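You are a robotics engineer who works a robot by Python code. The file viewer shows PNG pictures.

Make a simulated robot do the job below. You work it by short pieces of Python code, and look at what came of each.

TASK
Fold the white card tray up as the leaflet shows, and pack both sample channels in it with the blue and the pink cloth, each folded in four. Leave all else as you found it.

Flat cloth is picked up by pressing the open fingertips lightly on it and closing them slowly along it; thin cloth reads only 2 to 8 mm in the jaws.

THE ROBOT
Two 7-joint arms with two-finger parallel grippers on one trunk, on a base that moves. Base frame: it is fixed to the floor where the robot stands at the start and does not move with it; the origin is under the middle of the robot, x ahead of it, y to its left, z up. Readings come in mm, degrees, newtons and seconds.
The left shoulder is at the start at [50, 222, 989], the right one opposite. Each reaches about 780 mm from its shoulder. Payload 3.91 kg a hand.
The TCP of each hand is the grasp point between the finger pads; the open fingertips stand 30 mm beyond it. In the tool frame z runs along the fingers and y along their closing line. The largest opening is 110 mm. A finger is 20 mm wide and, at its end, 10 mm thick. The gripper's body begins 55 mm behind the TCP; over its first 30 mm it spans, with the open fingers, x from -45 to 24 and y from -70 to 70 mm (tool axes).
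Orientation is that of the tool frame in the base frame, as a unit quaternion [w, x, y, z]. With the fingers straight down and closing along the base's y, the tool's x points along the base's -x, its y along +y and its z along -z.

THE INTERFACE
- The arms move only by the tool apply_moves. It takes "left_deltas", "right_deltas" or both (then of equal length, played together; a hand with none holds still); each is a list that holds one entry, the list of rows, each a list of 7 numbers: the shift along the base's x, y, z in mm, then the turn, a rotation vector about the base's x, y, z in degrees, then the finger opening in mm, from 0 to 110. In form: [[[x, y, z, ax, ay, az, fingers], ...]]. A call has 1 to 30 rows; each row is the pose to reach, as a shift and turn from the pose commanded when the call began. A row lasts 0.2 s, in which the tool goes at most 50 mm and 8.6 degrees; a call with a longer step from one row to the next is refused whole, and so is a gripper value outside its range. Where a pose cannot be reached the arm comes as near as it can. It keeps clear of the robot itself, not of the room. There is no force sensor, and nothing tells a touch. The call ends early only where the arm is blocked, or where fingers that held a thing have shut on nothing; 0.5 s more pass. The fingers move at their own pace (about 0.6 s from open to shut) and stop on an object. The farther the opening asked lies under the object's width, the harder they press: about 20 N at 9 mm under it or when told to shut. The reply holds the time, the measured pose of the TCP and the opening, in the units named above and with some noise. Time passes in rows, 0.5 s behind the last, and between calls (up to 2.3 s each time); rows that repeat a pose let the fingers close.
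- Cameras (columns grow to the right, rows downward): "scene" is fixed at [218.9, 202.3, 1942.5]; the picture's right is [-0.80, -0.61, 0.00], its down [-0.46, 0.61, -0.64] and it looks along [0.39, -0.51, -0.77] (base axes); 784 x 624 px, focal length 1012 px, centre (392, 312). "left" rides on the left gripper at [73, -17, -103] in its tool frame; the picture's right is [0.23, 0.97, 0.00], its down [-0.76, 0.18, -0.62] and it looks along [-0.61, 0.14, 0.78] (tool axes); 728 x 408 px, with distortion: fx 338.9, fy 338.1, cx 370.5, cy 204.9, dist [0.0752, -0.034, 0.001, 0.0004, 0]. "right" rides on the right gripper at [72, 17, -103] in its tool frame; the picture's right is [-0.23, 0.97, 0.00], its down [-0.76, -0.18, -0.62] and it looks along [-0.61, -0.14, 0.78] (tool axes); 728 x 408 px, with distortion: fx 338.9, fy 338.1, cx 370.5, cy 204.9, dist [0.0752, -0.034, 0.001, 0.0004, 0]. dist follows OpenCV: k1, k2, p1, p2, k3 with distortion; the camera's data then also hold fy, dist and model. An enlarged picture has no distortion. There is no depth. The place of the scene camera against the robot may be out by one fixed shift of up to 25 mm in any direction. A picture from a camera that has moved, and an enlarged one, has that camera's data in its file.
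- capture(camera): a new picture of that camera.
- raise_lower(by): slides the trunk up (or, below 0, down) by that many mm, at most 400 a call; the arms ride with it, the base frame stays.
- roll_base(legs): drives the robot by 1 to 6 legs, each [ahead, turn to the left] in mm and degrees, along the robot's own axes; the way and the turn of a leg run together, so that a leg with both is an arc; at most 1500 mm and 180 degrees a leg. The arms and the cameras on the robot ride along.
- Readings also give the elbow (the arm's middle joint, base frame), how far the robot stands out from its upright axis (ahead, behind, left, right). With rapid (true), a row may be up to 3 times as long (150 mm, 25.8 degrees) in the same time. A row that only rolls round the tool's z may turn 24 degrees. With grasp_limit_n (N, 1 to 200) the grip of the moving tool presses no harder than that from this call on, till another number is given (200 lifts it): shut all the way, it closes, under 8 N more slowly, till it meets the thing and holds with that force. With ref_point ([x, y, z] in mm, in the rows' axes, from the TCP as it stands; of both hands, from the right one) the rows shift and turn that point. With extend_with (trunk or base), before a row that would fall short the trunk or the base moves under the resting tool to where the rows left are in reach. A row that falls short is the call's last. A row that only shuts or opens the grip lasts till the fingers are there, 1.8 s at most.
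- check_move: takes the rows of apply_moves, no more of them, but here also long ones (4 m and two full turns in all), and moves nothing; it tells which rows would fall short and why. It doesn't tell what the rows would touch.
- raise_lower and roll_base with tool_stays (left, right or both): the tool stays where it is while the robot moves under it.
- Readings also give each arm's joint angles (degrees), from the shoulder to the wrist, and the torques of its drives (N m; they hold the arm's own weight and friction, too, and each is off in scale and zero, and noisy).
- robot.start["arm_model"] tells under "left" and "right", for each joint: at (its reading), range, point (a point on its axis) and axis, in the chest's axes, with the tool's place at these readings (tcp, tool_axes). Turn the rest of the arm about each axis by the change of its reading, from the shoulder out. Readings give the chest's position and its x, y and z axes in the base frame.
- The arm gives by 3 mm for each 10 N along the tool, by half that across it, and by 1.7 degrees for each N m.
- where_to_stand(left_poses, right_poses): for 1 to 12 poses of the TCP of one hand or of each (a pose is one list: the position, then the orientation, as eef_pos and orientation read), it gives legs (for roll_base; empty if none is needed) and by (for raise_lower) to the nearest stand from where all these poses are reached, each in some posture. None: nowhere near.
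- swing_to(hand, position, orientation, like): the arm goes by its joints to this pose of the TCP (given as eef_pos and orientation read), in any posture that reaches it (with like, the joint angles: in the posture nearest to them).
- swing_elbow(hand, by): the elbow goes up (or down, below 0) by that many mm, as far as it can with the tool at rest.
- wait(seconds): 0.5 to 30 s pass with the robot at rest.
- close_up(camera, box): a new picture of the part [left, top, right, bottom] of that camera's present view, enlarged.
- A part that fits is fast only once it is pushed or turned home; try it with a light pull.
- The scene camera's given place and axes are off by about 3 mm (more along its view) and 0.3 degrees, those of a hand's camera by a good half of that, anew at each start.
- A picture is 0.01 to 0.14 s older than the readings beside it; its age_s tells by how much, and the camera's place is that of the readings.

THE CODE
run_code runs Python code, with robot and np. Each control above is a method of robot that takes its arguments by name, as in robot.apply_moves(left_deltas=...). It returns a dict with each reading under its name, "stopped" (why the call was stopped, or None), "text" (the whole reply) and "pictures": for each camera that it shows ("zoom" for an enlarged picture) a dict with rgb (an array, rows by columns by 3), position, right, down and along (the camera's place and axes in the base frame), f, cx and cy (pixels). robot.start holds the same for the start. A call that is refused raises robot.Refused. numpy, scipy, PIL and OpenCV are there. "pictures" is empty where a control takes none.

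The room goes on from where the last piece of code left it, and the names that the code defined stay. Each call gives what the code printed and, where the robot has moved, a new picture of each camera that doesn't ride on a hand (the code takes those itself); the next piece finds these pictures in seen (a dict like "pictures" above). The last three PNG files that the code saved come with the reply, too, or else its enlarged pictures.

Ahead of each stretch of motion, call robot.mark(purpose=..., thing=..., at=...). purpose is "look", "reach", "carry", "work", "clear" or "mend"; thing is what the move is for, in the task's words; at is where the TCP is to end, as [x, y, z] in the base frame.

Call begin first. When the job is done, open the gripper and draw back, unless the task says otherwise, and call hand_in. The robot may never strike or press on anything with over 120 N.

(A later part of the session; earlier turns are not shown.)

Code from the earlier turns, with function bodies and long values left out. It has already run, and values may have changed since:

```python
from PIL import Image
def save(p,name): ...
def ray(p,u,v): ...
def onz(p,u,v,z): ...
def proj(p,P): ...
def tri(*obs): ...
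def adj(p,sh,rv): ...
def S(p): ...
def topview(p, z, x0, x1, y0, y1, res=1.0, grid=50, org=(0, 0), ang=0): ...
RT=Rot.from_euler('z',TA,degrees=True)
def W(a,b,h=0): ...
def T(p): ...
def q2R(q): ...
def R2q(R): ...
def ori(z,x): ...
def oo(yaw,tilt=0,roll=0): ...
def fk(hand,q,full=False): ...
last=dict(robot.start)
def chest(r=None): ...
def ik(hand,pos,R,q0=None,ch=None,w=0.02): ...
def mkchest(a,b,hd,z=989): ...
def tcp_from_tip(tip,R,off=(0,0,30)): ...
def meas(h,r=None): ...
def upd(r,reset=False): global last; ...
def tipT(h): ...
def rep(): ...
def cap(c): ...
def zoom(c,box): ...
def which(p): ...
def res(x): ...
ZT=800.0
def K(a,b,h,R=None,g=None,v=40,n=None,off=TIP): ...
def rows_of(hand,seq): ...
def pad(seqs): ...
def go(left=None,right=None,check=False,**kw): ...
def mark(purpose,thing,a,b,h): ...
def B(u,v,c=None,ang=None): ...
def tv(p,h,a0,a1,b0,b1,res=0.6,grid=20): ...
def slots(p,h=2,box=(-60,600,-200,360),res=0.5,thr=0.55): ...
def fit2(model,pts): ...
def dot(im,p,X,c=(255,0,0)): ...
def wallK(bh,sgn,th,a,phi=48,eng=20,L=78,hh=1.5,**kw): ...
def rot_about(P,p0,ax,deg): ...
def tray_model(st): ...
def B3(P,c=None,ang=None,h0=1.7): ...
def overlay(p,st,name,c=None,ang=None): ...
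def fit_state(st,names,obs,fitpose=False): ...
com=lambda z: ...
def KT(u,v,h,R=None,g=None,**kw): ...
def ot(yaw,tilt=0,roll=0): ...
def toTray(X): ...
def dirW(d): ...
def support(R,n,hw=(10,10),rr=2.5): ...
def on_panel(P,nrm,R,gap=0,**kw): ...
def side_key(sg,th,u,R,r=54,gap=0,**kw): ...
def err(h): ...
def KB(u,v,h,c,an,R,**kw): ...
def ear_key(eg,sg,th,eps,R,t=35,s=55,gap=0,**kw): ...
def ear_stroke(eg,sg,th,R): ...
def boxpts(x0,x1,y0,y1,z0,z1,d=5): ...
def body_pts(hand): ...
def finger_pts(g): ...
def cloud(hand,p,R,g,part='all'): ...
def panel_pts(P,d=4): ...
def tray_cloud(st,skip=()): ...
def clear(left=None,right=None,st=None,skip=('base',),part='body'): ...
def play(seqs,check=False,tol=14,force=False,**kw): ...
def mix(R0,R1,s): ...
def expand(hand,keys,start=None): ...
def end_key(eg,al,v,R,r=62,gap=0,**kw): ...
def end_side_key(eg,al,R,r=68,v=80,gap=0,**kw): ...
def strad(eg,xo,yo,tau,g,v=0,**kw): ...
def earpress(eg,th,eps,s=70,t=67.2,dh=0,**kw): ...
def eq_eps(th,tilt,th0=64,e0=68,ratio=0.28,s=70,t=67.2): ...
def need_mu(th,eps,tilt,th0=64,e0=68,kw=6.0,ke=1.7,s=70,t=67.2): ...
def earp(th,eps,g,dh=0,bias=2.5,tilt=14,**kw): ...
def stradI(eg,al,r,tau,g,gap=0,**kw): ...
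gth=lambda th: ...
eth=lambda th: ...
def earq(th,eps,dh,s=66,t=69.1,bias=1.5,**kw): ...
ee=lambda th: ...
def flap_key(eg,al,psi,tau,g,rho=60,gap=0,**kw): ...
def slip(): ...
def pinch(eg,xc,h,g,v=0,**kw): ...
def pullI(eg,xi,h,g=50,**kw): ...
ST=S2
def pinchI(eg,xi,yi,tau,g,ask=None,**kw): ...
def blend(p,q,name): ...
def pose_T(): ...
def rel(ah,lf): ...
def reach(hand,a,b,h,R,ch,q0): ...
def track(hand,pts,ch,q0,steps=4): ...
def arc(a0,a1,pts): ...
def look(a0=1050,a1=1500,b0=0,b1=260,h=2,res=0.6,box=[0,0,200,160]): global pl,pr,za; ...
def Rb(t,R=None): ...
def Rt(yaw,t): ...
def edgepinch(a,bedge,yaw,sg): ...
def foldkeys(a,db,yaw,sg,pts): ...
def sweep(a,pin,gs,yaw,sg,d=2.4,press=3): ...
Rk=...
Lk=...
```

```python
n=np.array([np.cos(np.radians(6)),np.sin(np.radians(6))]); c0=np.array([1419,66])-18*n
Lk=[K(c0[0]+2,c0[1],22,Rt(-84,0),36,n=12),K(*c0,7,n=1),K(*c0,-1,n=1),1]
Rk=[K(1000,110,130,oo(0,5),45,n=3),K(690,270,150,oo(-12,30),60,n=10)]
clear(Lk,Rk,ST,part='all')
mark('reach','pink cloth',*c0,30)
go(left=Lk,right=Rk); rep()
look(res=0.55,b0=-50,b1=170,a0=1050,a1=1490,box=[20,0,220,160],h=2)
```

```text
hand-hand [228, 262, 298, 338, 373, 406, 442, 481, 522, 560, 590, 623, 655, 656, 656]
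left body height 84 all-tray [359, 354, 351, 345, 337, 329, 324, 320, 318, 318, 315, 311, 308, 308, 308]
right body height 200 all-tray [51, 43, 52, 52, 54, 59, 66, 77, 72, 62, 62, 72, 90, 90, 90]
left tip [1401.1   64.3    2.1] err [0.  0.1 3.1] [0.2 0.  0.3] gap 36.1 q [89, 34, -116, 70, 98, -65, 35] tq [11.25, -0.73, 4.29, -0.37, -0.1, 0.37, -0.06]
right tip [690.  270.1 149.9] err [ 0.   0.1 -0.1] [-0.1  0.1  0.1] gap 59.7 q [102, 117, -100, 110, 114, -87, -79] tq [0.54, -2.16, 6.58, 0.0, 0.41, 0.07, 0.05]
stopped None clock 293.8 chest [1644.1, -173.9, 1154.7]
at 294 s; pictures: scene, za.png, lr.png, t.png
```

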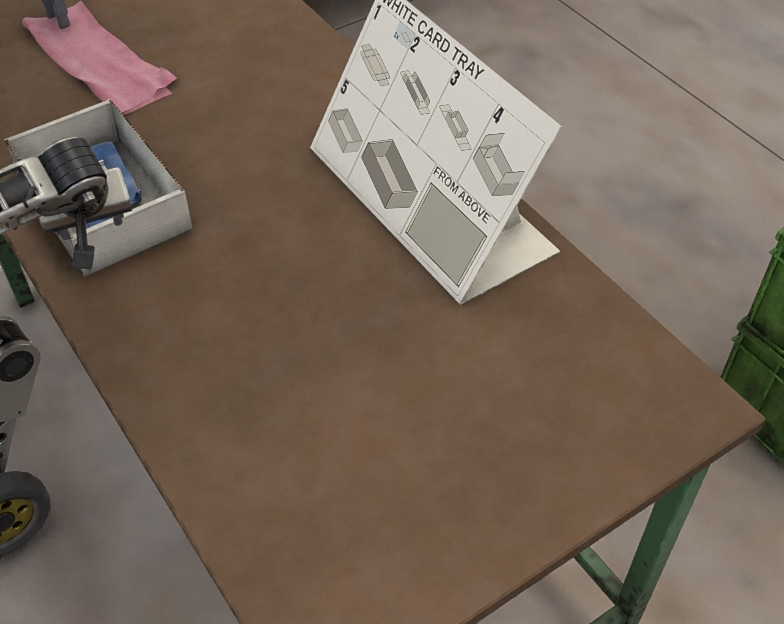

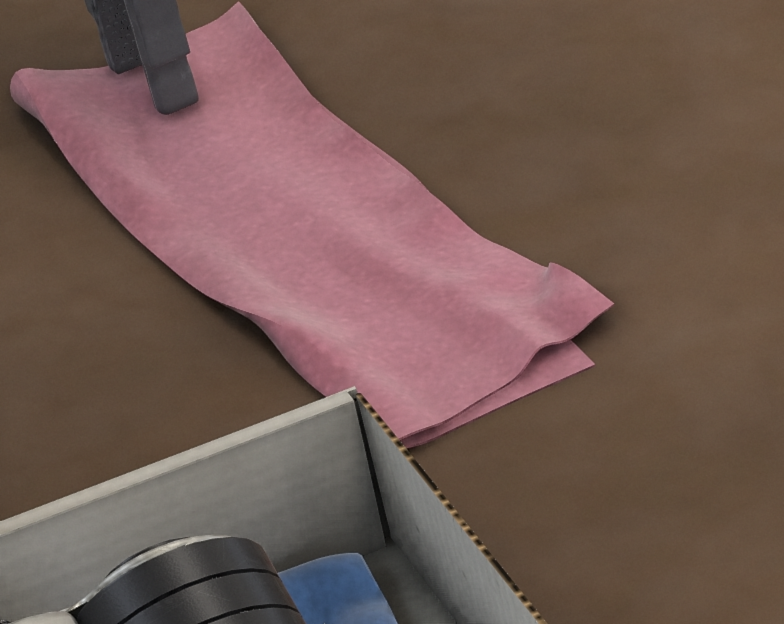

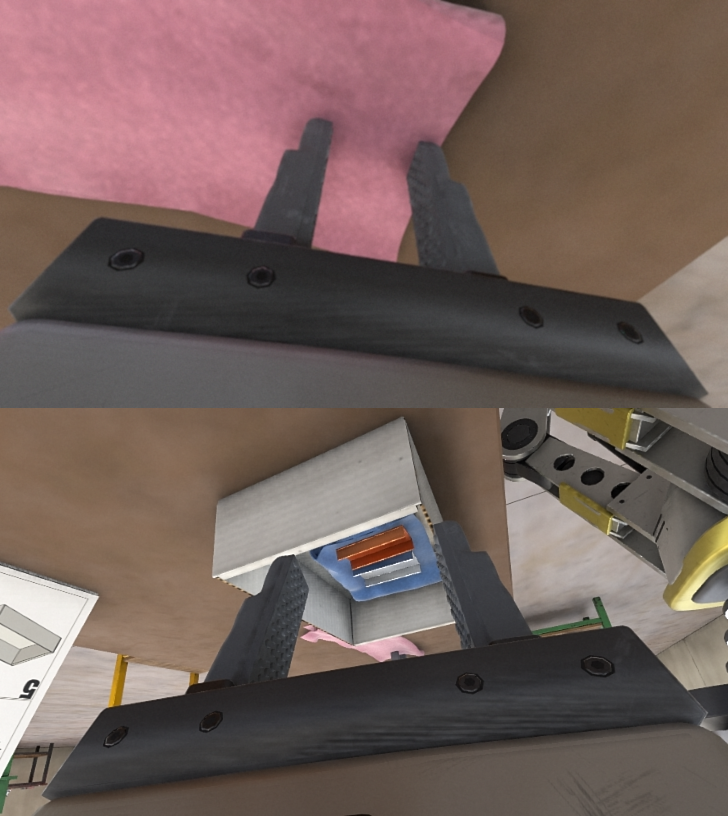

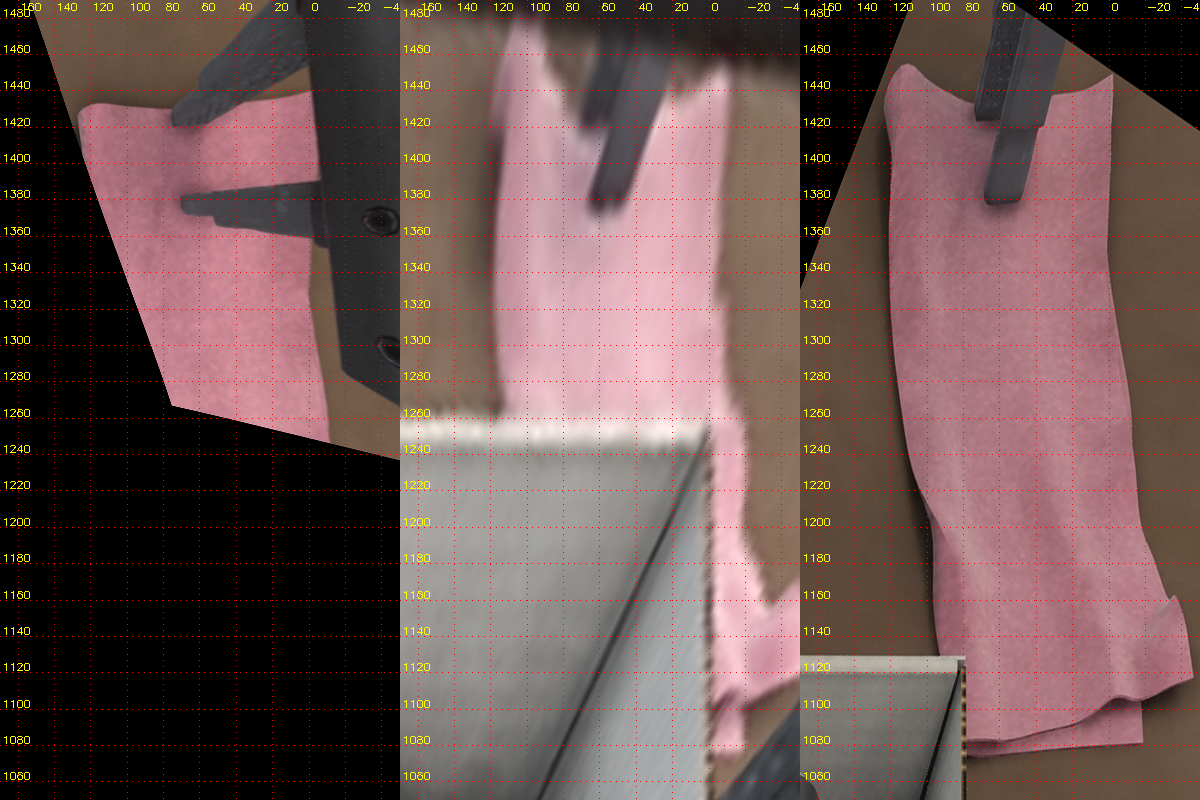

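```python
c1=c0-15*n
mark('work','pink cloth',*c1,30)
go(left=[K(*c1,-0.5,g=6,n=6),K(*(c1-n),0.5,g=0,n=1),1]); rep()
zl=zoom('left',[250,0,530,200]); save(zl,'zl.png')
za=zoom('scene',[10,0,110,75]); save(za,'za.png')
```

```text
left tip [1386.2   61.9    2.3] err [ 0.9 -0.5  1.8] [-0.1 -0.2  0.3] gap 2.3 q [89, 32, -115, 71, 98, -65, 37] tq [11.56, -1.06, 4.87, -0.18, 0.03, 0.21, 0.01]
right tip [690.1 269.8 150. ] err [ 0.1 -0.2  0. ] [-0.1  0.1  0.1] gap 59.7 q [102, 117, -100, 110, 114, -87, -79] tq [0.17, -1.63, 6.52, 0.46, 0.36, 0.14, 0.01]
stopped None clock 295.7 chest [1644.2, -174.2, 1154.7]
at 296 s; pictures: scene, zl.png, za.png
```

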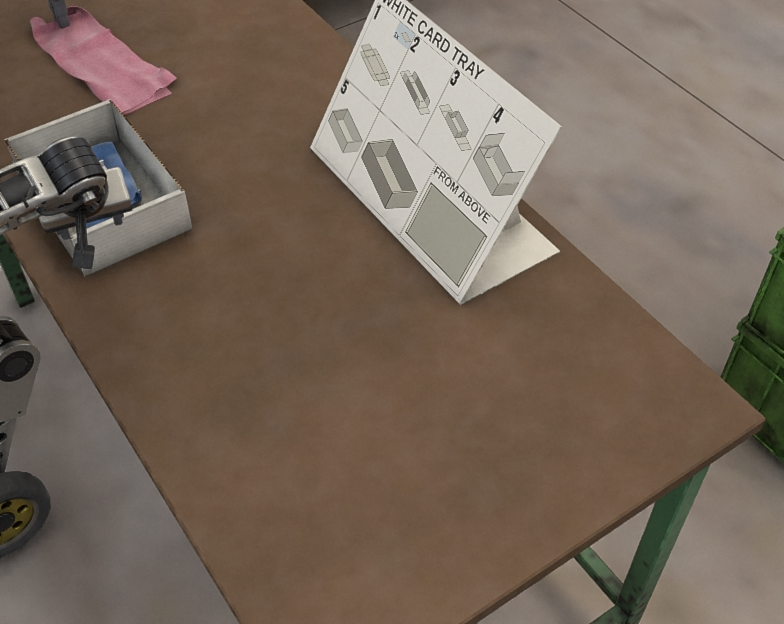

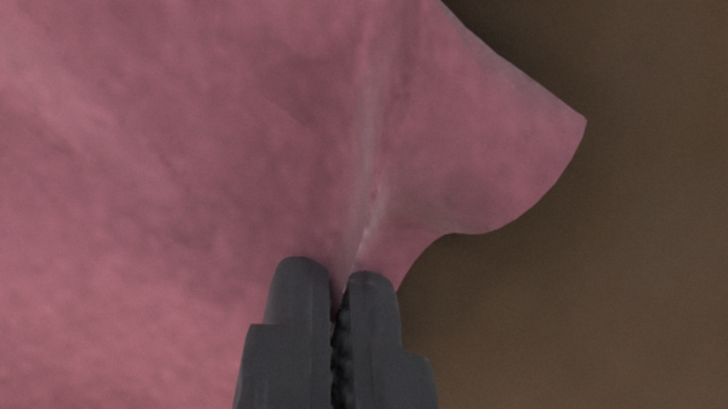

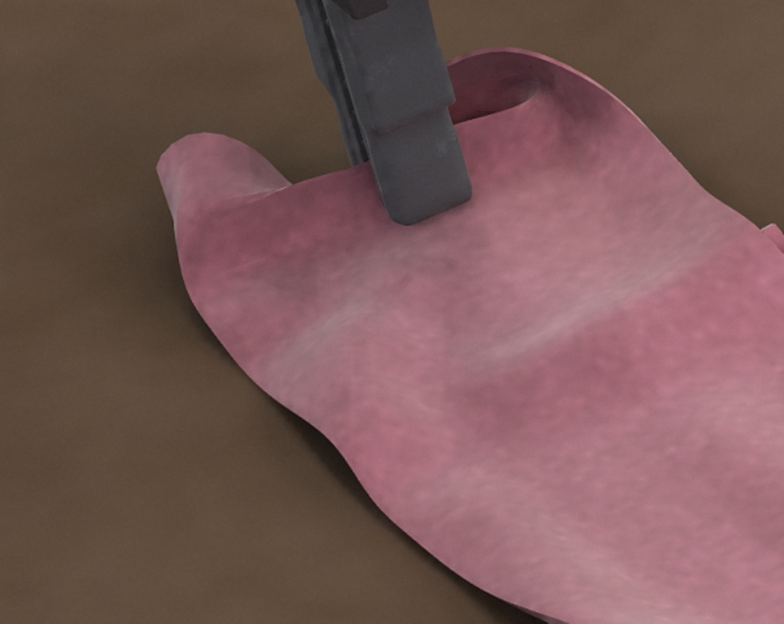

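```python
c2=np.array([1419.5,66])-25*n
mark('mend','pink cloth',*c2,30)
go(left=[K(*c0,0,g=37,n=4),K(*c0,10,g=42,n=1),K(*c2,10,Rt(-84,-0.35),50,n=1),1]); rep()
zl=zoom('left',[200,0,560,230]); save(zl,'zl.png')
za=zoom('scene',[10,0,110,75]); save(za,'za.png')
Image.fromarray(tv(cap('left'),2,1320,1460,-10,150,0.3,20)).save('t.png')
```

```text
left tip [1394.3   63.8   11. ] err [-0.2  0.5  1. ] [-0.2  0.3  0.1] gap 50.2 q [92, 34, -117, 72, 100, -65, 36] tq [12.99, -0.43, 5.36, -0.72, -0.2, 0.03, -0.05]
right tip [690.2 269.7 150.3] err [ 0.2 -0.3  0.3] [-0.1  0.1  0.1] gap 59.7 q [103, 117, -99, 110, 115, -88, -78] tq [0.22, -2.18, 6.19, 0.22, 0.32, 0.24, -0.03]
stopped None clock 297.3 chest [1644.3, -174.4, 1149.3]
at 297 s; pictures: scene, zl.png, za.png, t.png
```

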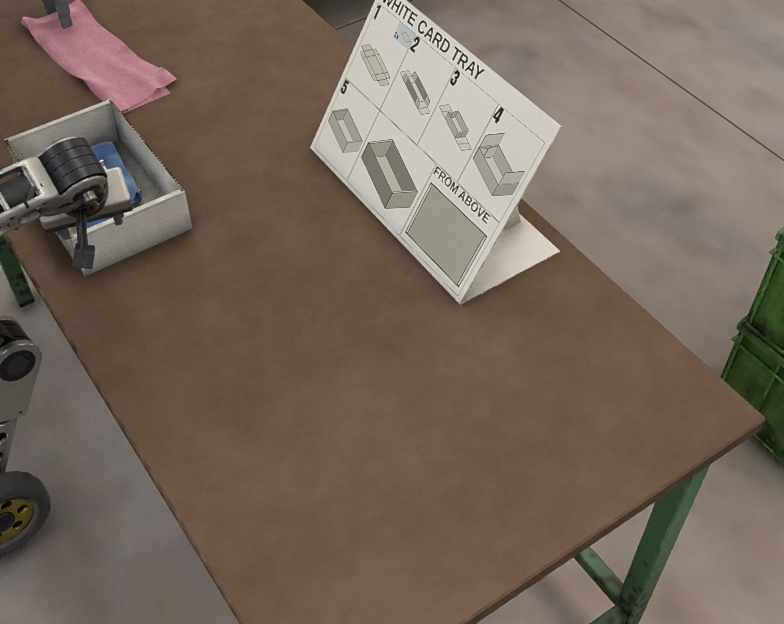

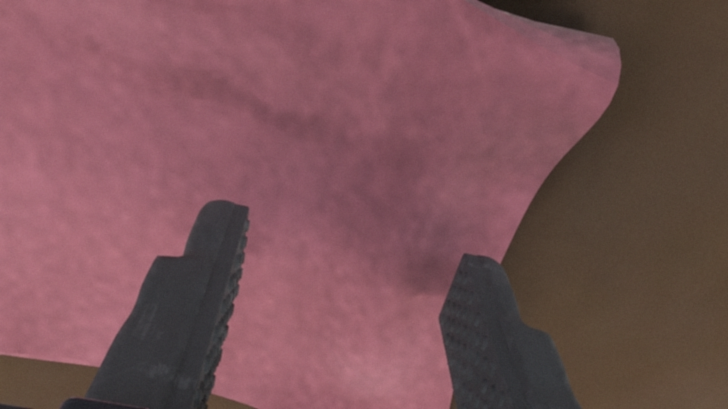

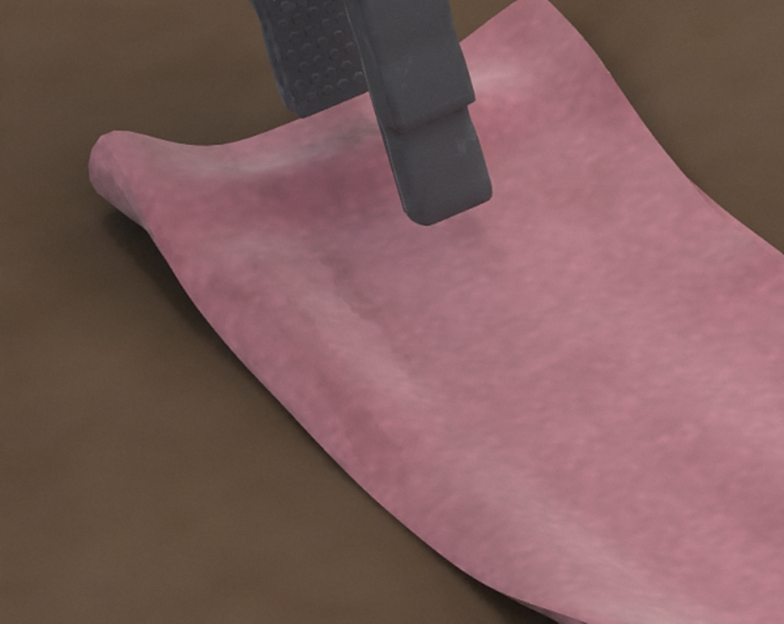

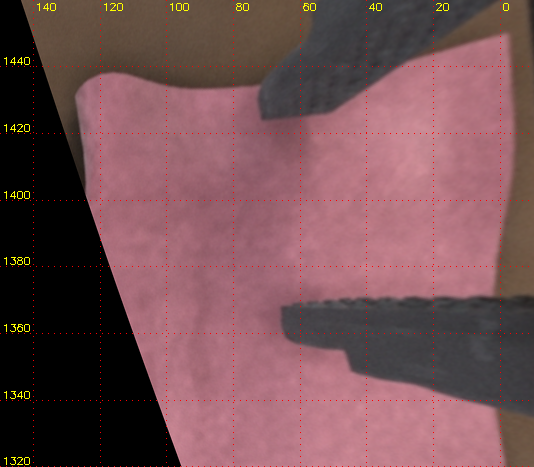

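```python
c2=np.array([1414.5,66])-25*n; c3=c2-22*n
go(left=[K(*c2,4,Rt(-84,-0.35),50,n=1),K(*c2,-4,n=1),1]); rep()
go(left=[K(*(c2-9*n),-4,g=32,n=5),K(*c3,-1.5,g=6,n=5),K(*(c3-n),0.5,g=0,n=1),1]); rep()
zl=zoom('left',[250,0,530,200]); save(zl,'zl.png')
za=zoom('scene',[10,0,110,75]); save(za,'za.png')
```

```text
left tip [1390.    63.1    2. ] err [ 0.4 -0.1  6. ] [-0.3  0.1  0.1] gap 50.5 q [90, 32, -117, 71, 99, -65, 37] tq [8.87, -1.28, 3.47, -0.11, 0.0, 0.54, -0.01]
right tip [689.9 270.3 150.2] err [-0.1  0.4  0.2] [-0.2  0.1  0. ] gap 59.7 q [103, 117, -99, 110, 115, -88, -78] tq [-0.17, -1.62, 6.17, 0.31, 0.33, 0.26, -0.04]
stopped None clock 298.0 chest [1644.2, -173.3, 1149.7]
left tip [1367.4   60.4    2.6] err [ 0.6 -0.6  2.1] [ 0.1 -0.1  0.2] gap 6.5 q [90, 30, -116, 71, 99, -66, 39] tq [11.72, -0.31, 4.6, 0.47, 0.1, 0.11, 0.0]
right tip [690.  269.7 150. ] err [ 0.  -0.2  0. ] [-0.1  0.1  0.1] gap 59.7 q [103, 117, -99, 110, 115, -88, -78] tq [0.21, -1.85, 6.55, 0.27, 0.35, 0.11, 0.01]
stopped None clock 300.6 chest [1644.1, -174.2, 1149.3]
at 301 s; pictures: scene, zl.png, za.png
```

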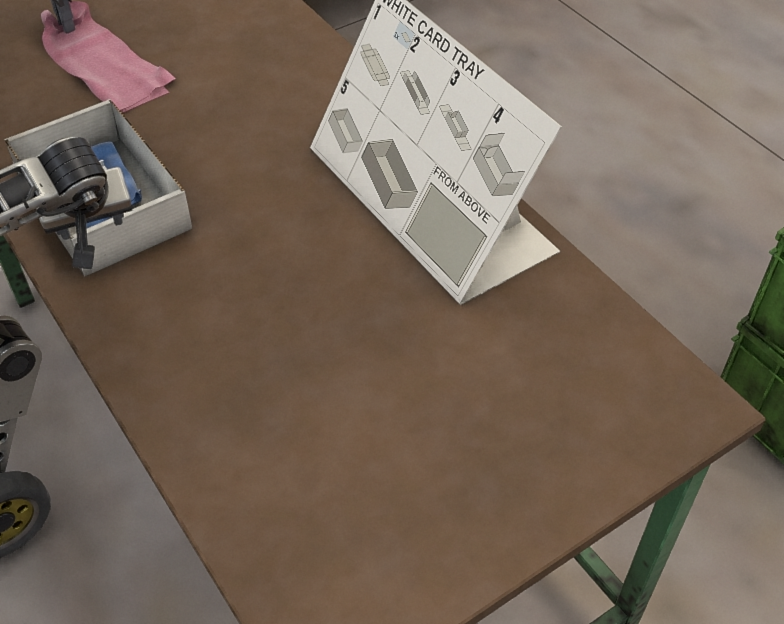

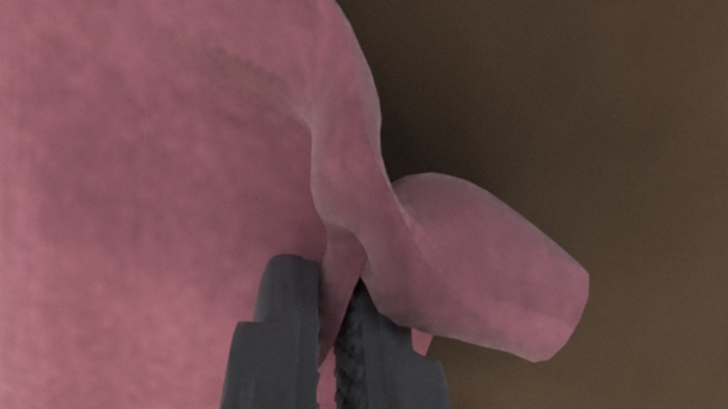

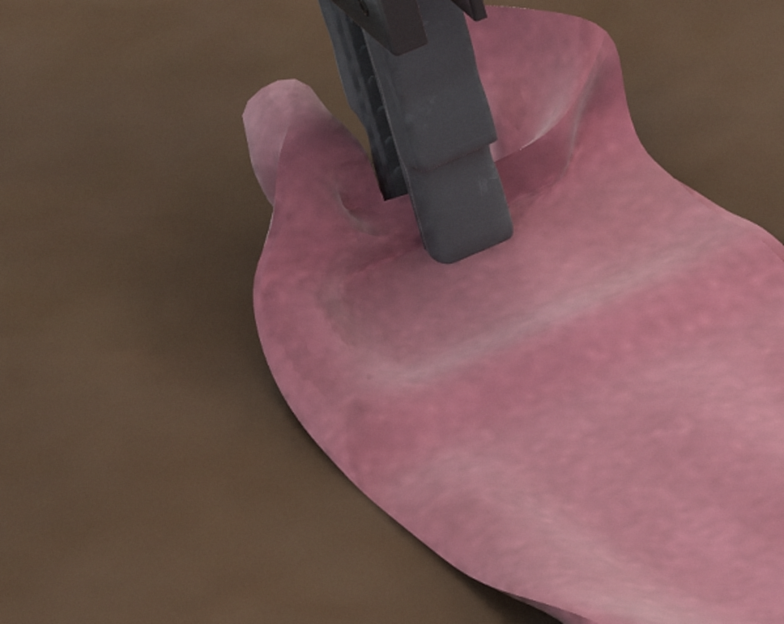

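```python
mark('carry','pink cloth',955,200,62)
Lk=[K(1362,61,22,Rt(-84,0),n=1),K(1345,63,52,Rt(-85,1),n=1),K(1320,67,84,Rt(-86,2),n=1),K(1292,72,116,Rt(-87,3),n=1)]
go(left=Lk); rep()
pl=cap('left'); save(pl,'l.png')
za=zoom('scene',[10,0,190,135]); save(za,'za.png')
zr=zoom('right',[280,190,460,290]); save(zr,'zr.png')
```

```text
left tip [1291.5   72.4  116.9] err [-0.5  0.4  0.9] [ 0.  -0.1 -0.2] gap 3.0 q [102, 28, -111, 81, 105, -74, 46] tq [13.5, -0.61, 5.71, -1.26, -0.01, 0.14, -0.08]
right tip [690.2 269.4 150.2] err [ 0.2 -0.6  0.2] [-0.1  0.1  0.1] gap 59.7 q [103, 117, -99, 110, 115, -88, -78] tq [-0.29, -1.43, 6.17, 0.28, 0.29, 0.25, -0.04]
stopped None clock 301.9 chest [1644.2, -174.4, 1149.7]
at 302 s; pictures: scene, l.png, za.png, zr.png
```

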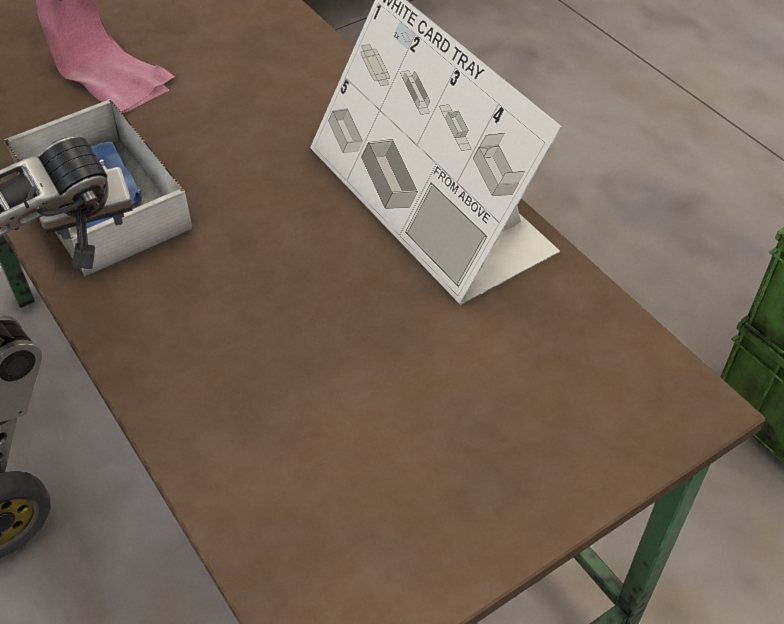

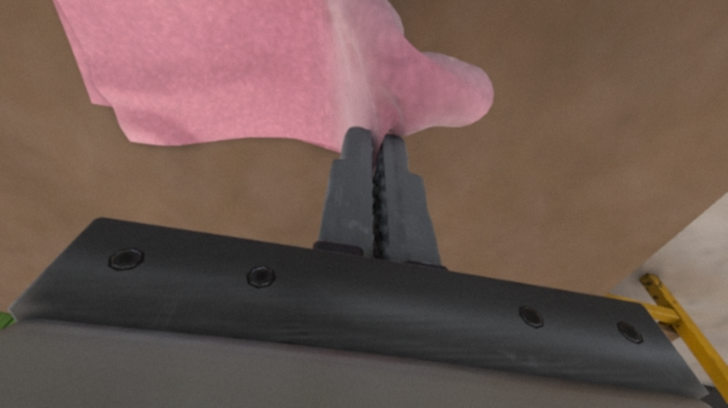

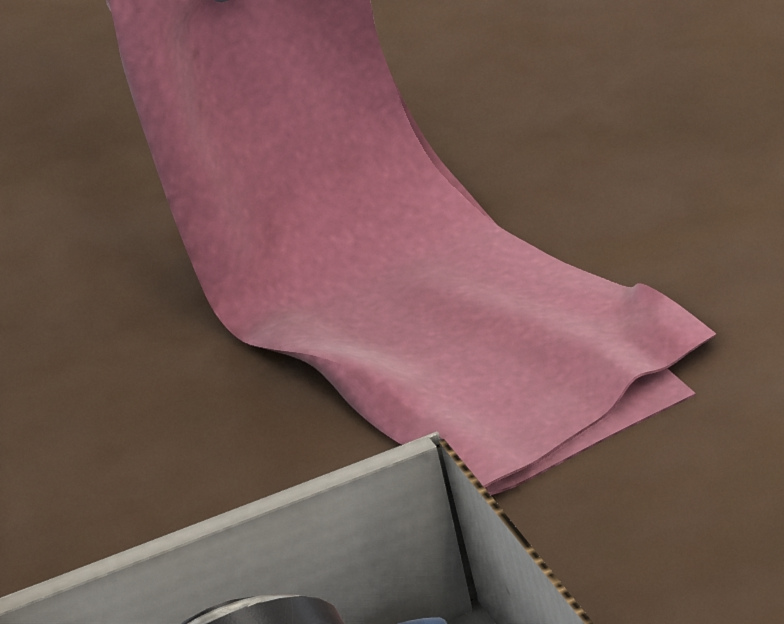

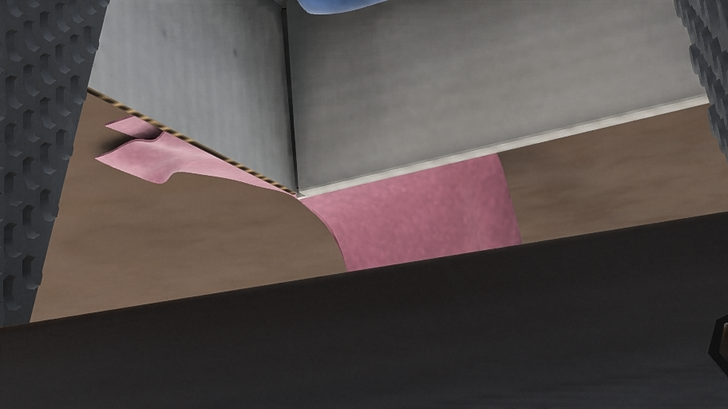

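```python
zl=zoom('left',[320,0,560,250]); save(zl,'zl.png')
zl2=zoom('left',[340,90,440,200]); Image.fromarray(np.clip(zl2['rgb'].astype(float)*1.5,0,255).astype('u1')).save('zl2.png')
print(last['left_finger_gap'])
```

```text
3.0
at 302 s; pictures: zl.png, zl2.png
```

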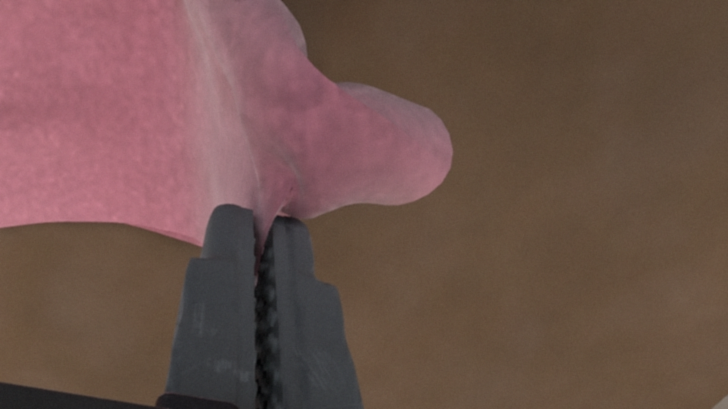

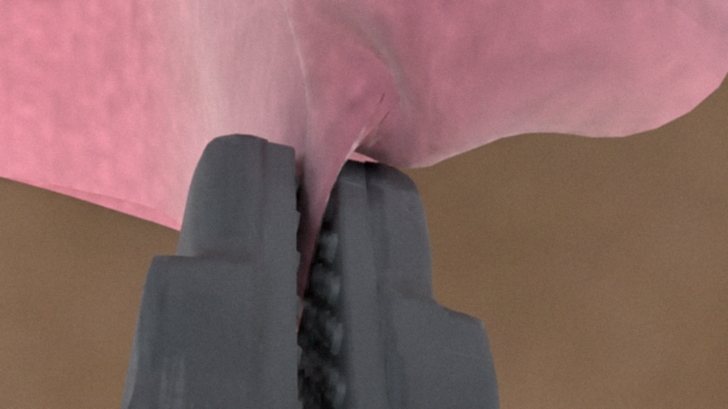

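```python
pts=[(1262,76,150,6,-88),(1232,82,184,9,-89),(1202,90,218,12,-90),(1174,102,252,15,-90),(1148,120,284,18,-90),(1126,146,308,21,-90),(1108,174,320,24,-90),(1092,196,324,26,-90),(1082,200,324,27,-90)]
go(left=[K(a,b,h,Rt(y,t),n=1) for a,b,h,t,y in pts]); rep()
pl=cap('left'); save(pl,'l.png')
za=zoom('scene',[0,0,200,160]); save(za,'za.png')
zr=zoom('right',[280,190,460,290]); save(zr,'zr.png')
```

```text
left tip [1081.6  200.4  324.9] err [-0.3  0.4  0.9] [-0.1  0.1 -0. ] gap 3.0 q [118, 22, -90, 99, 126, -70, 72] tq [10.33, 1.03, 6.45, -2.11, -0.08, 0.54, -0.01]
right tip [690.  269.6 149.8] err [ 0.1 -0.4 -0.2] [-0.1  0.1  0.1] gap 59.7 q [103, 117, -99, 110, 115, -88, -78] tq [0.02, -1.28, 6.51, 0.25, 0.4, 0.14, 0.01]
stopped None clock 304.4 chest [1644.1, -174.4, 1150.3]
at 305 s; pictures: scene, l.png, za.png, zr.png
```

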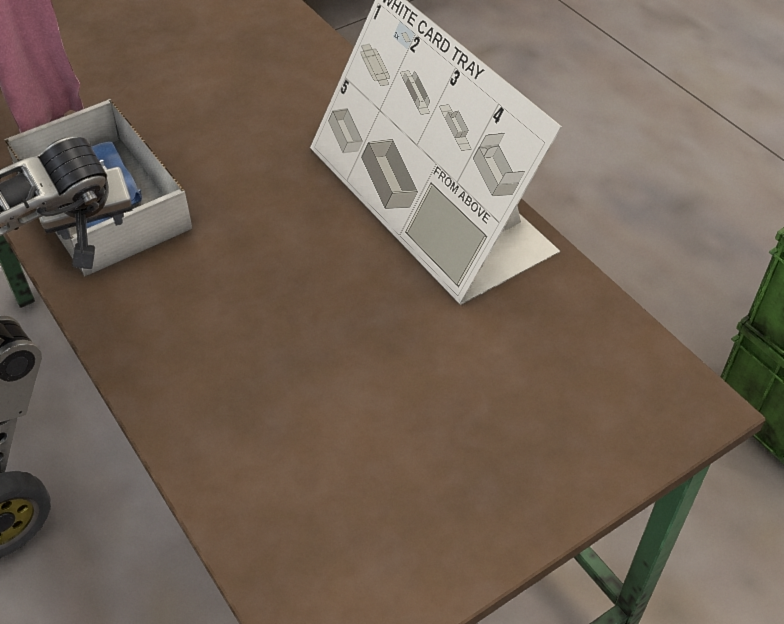

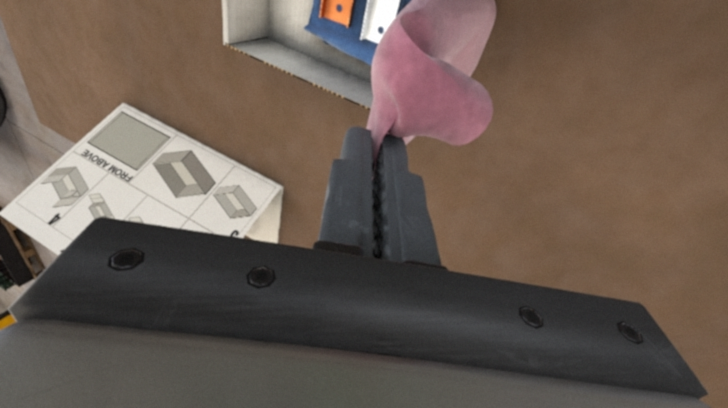

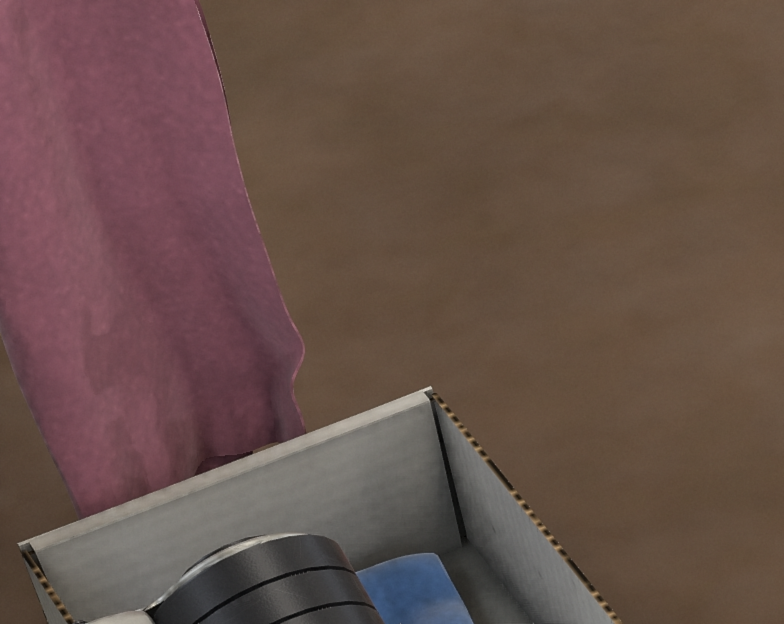

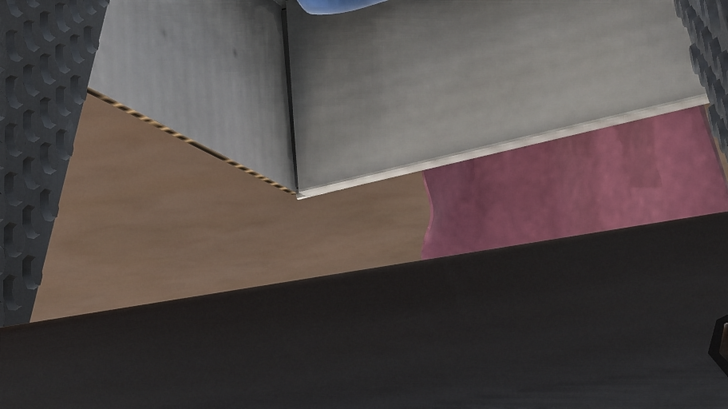

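```python
Sz=S(za)
for uv in[(80,515),(303,430),(225,457),(0,330),(200,0),(265,250)]:
    o,d=ray(Sz,*uv); oT=T(o); dT=RT.inv().apply(d)
    print(uv,[(oT+dT*(a-oT[0])/dT[0]).round(0) for a in(1055,1075,1095)])
for uv in[(424,172),(705,105),(423,258)]:
    o,d=ray(zr,*uv); oT=T(o); dT=RT.inv().apply(d)
    print('r',uv,[(oT+dT*(a-oT[0])/dT[0]).round(0) for a in(1050,1070,1090)])
print('rim',[T(onz(Sz,u,v,ZT+82))[:2].round(1) for u,v in[(20,545),(431,389)]],[T(onz(zr,u,v,ZT+82))[:2].round(1) for u,v in[(297,198),(705,102)]])
zl=zoom('left',[330,0,560,170]); save(zl,'zl.png')
```

```text
(80, 515) [array([1055.,  257.,   62.]), array([1075.,  254.,   46.]), array([1095.,  251.,   31.])]
(303, 430) [array([1055.,  158.,   61.]), array([1075.,  153.,   46.]), array([1095.,  149.,   31.])]
(225, 457) [array([1055.,  193.,   63.]), array([1075.,  189.,   47.]), array([1095.,  184.,   32.])]
(0, 330) [array([1055.,  262.,  159.]), array([1075.,  259.,  145.]), array([1095.,  256.,  131.])]
(200, 0) [array([1055.,  148.,  267.]), array([1075.,  144.,  254.]), array([1095.,  139.,  242.])]
(265, 250) [array([1055.,  152.,  151.]), array([1075.,  147.,  137.]), array([1095.,  142.,  123.])]
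r (424, 172) [array([1050.,  147.,   73.]), array([1070.,  141.,   66.]), array([1090.,  134.,   60.])]
r (705, 105) [array([1050.,  257.,   72.]), array([1070.,  254.,   66.]), array([1090.,  252.,   59.])]
r (423, 258) [array([1050.,  143.,  106.]), array([1070.,  135.,  101.]), array([1090.,  128.,   95.])]
rim [array([1024.2,  288.7]), array([1022.8,  108.5])] [array([1017. ,  107.9]), array([1017.3,  260.6])]
at 307 s; pictures: zl.png
```

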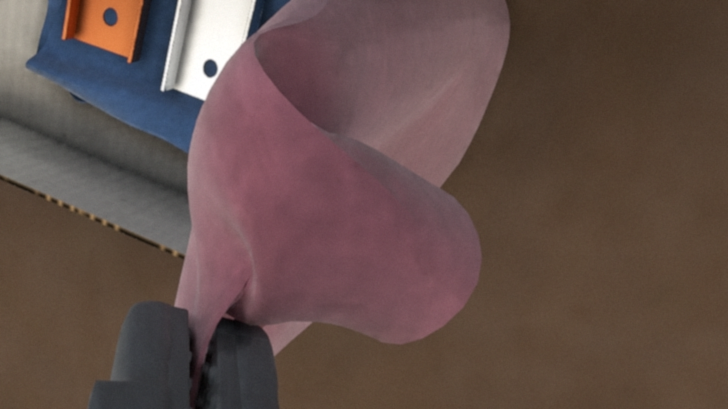

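```python
pts=[(1062,199,308,28),(1038,198,296,29),(1012,197,278,30),(990,197,248,31),(966,197,216,32),(940,197,188,34),(912,198,172,37),(886,198,163,40),(860,199,156,43),(838,199,150,45)]
Lk=[K(a,b,h,Rt(-90,t),n=1) for a,b,h,t in pts]
clear(Lk,None,ST,part='all')
mark('work','pink cloth',925,200,66)
go(left=Lk); rep()
look(res=0.5,b0=80,b1=320,a0=740,a1=1100,box=[0,60,220,280],h=25)
```

```text
hand-hand [371, 346, 320, 300, 271, 244, 215, 189, 163, 141]
left body height 160 all-tray [229, 213, 194, 164, 138, 123, 118, 106, 102, 105]
left tip [838.1 199.5 149.8] err [ 0.1  0.6 -0.2] [-0.2  0.   0.1] gap 3.0 q [94, -14, -103, 77, 106, -32, 79] tq [11.23, 1.16, 6.86, -0.25, -0.14, 0.76, -0.01]
right tip [690.2 269.4 149.9] err [ 0.2 -0.6 -0.1] [-0.1  0.1  0.1] gap 59.7 q [103, 117, -99, 110, 115, -88, -78] tq [-0.15, -1.45, 6.36, 0.13, 0.42, 0.1, 0.01]
stopped None clock 309.4 chest [1644.2, -174.5, 1150.3]
at 310 s; pictures: scene, za.png, lr.png, t.png
```

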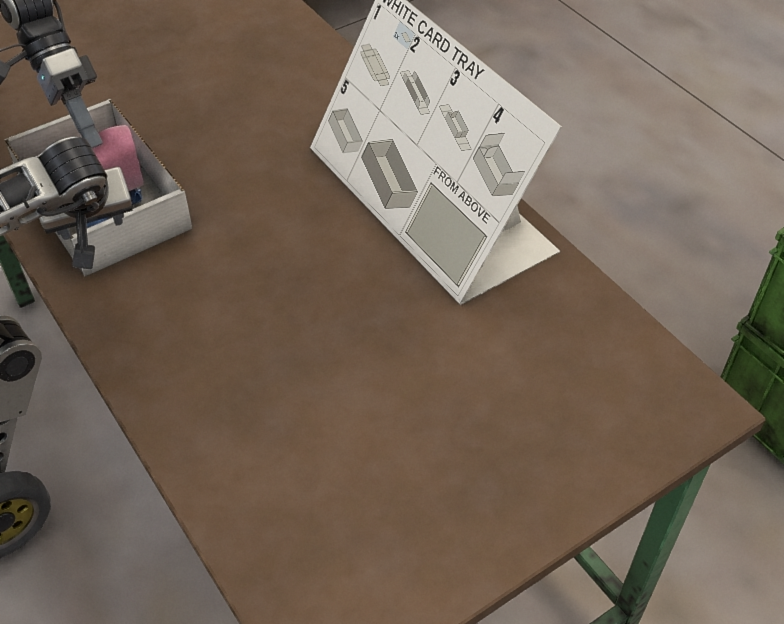

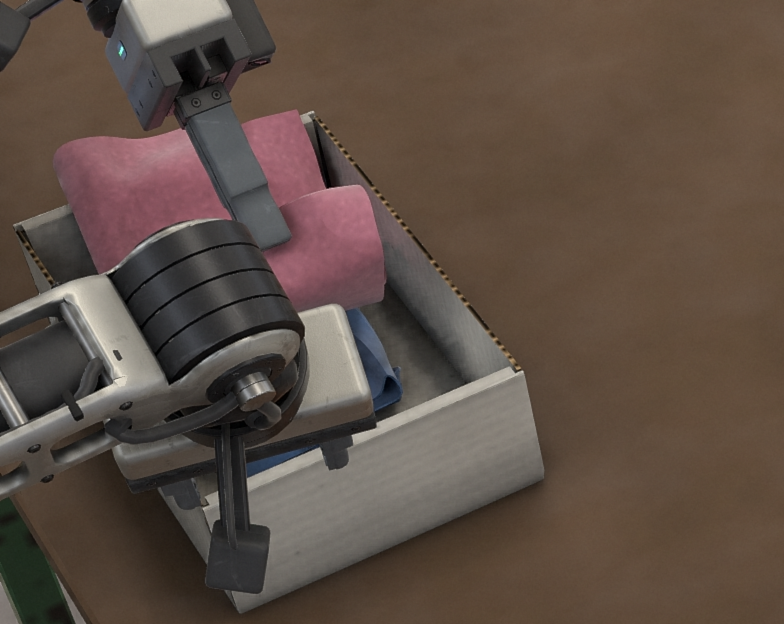

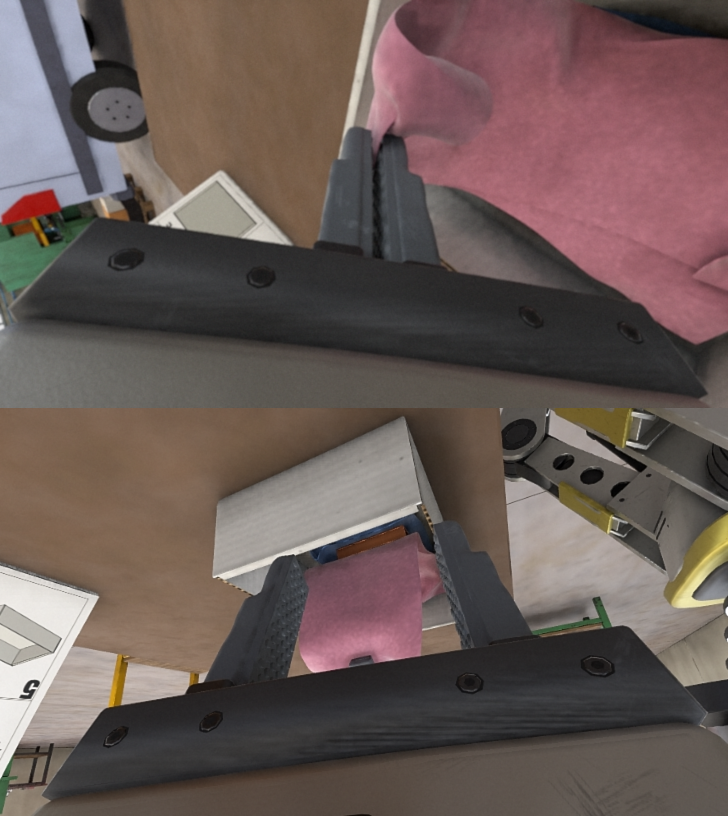

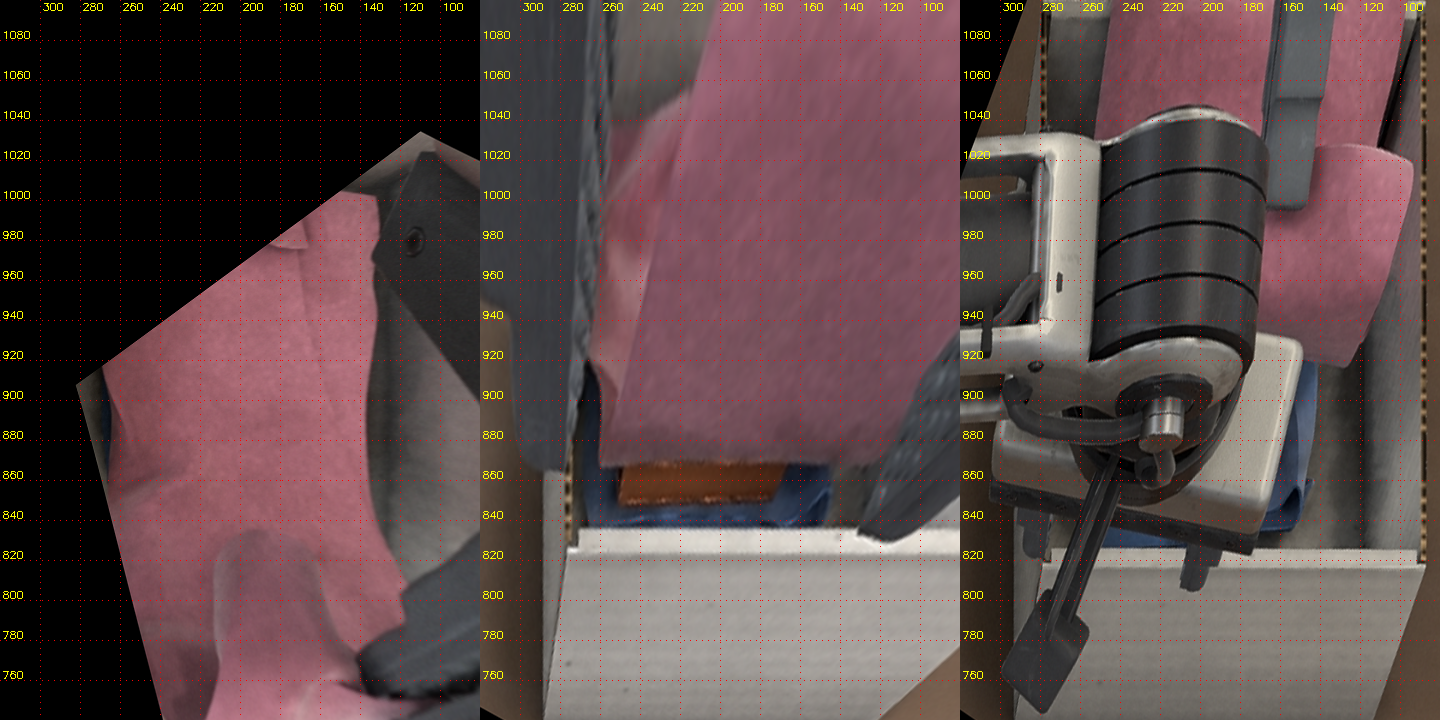

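```python
Lk=[K(822,200,153,Rt(-90,48),n=1),K(806,201,156,Rt(-90,50),n=1),1]
clear(Lk,None,ST,part='all')
go(left=Lk); rep()
look(res=0.5,b0=80,b1=320,a0=740,a1=1100,box=[0,60,220,280],h=25)
```

```text
hand-hand [126, 111, 111]
left body height 157 all-tray [96, 87, 87]
left tip [805.7 201.3 156.9] err [-0.2  0.4  0.8] [-0.2  0.1  0.1] gap 3.0 q [91, -18, -101, 72, 105, -30, 77] tq [10.27, 0.67, 6.85, 0.06, -0.06, 0.82, -0.06]
right tip [690.1 269.6 149.9] err [ 0.2 -0.4 -0.1] [-0.1  0.1  0.1] gap 59.7 q [103, 117, -99, 110, 115, -88, -78] tq [0.22, -1.85, 6.4, 0.24, 0.38, 0.16, 0.0]
stopped None clock 310.9 chest [1644.2, -174.5, 1150.3]
at 311 s; pictures: scene, za.png, lr.png, t.png
```

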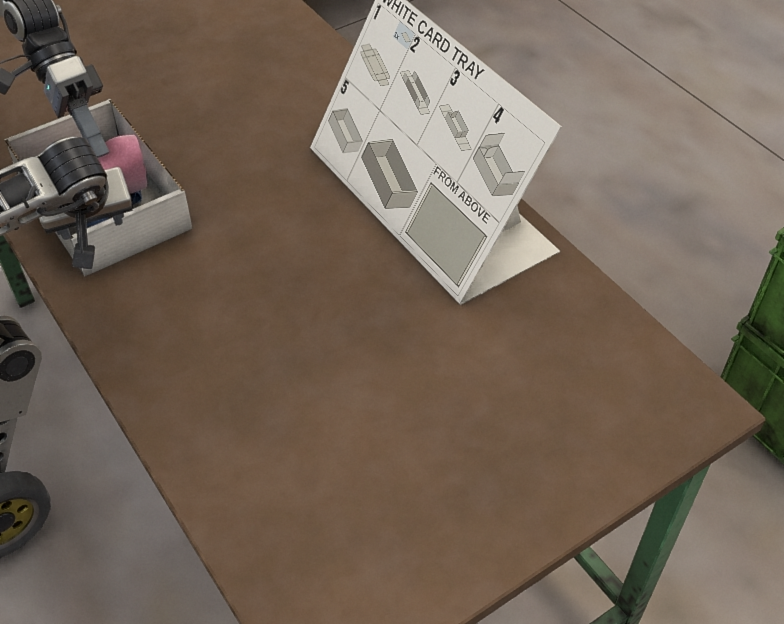

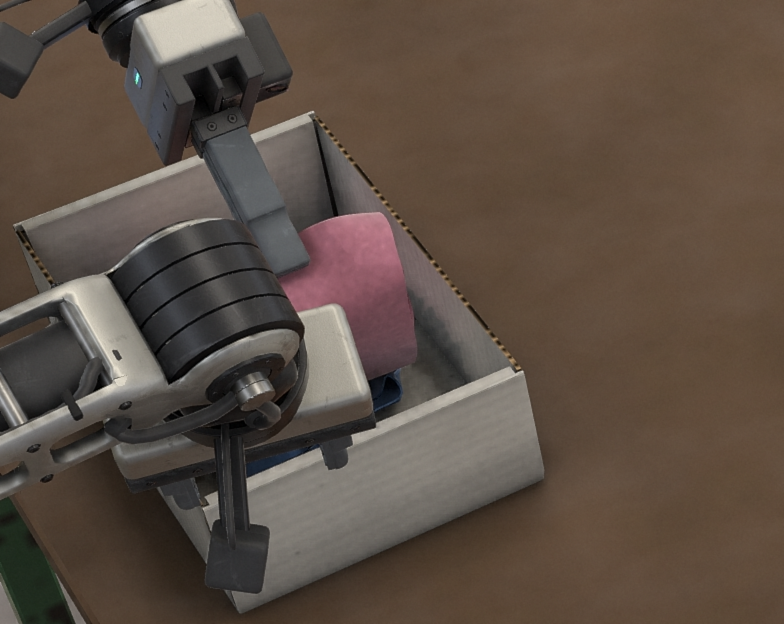

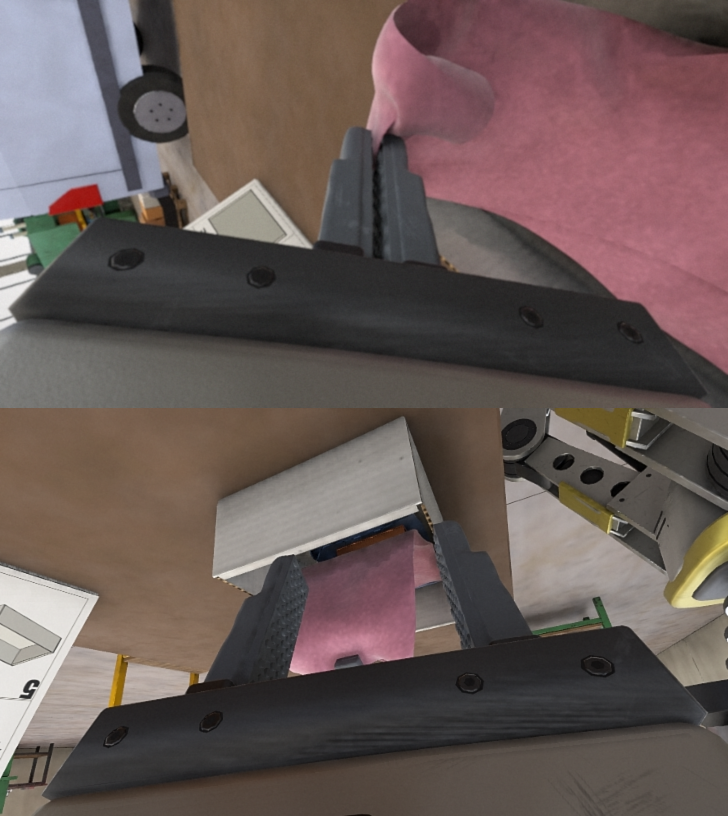

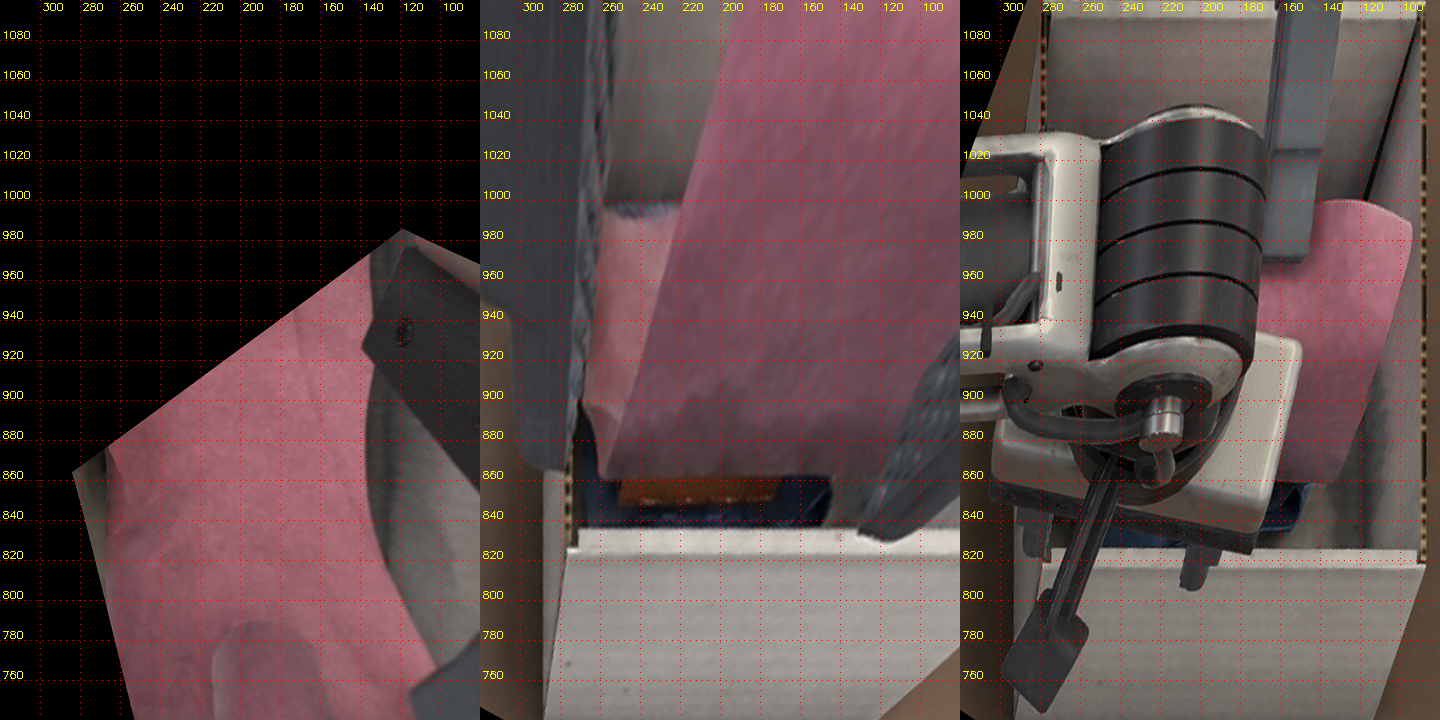

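```python
zl=zoom('left',[480,60,728,400]); Image.fromarray(np.clip((zl['rgb'].astype(float)-40)*2.0,0,255).astype('u1')).save('zl.png')
zr=zoom('right',[380,100,460,220]); save(zr,'zr.png')
```

```text
at 311 s; pictures: zl.png, zr.png
```

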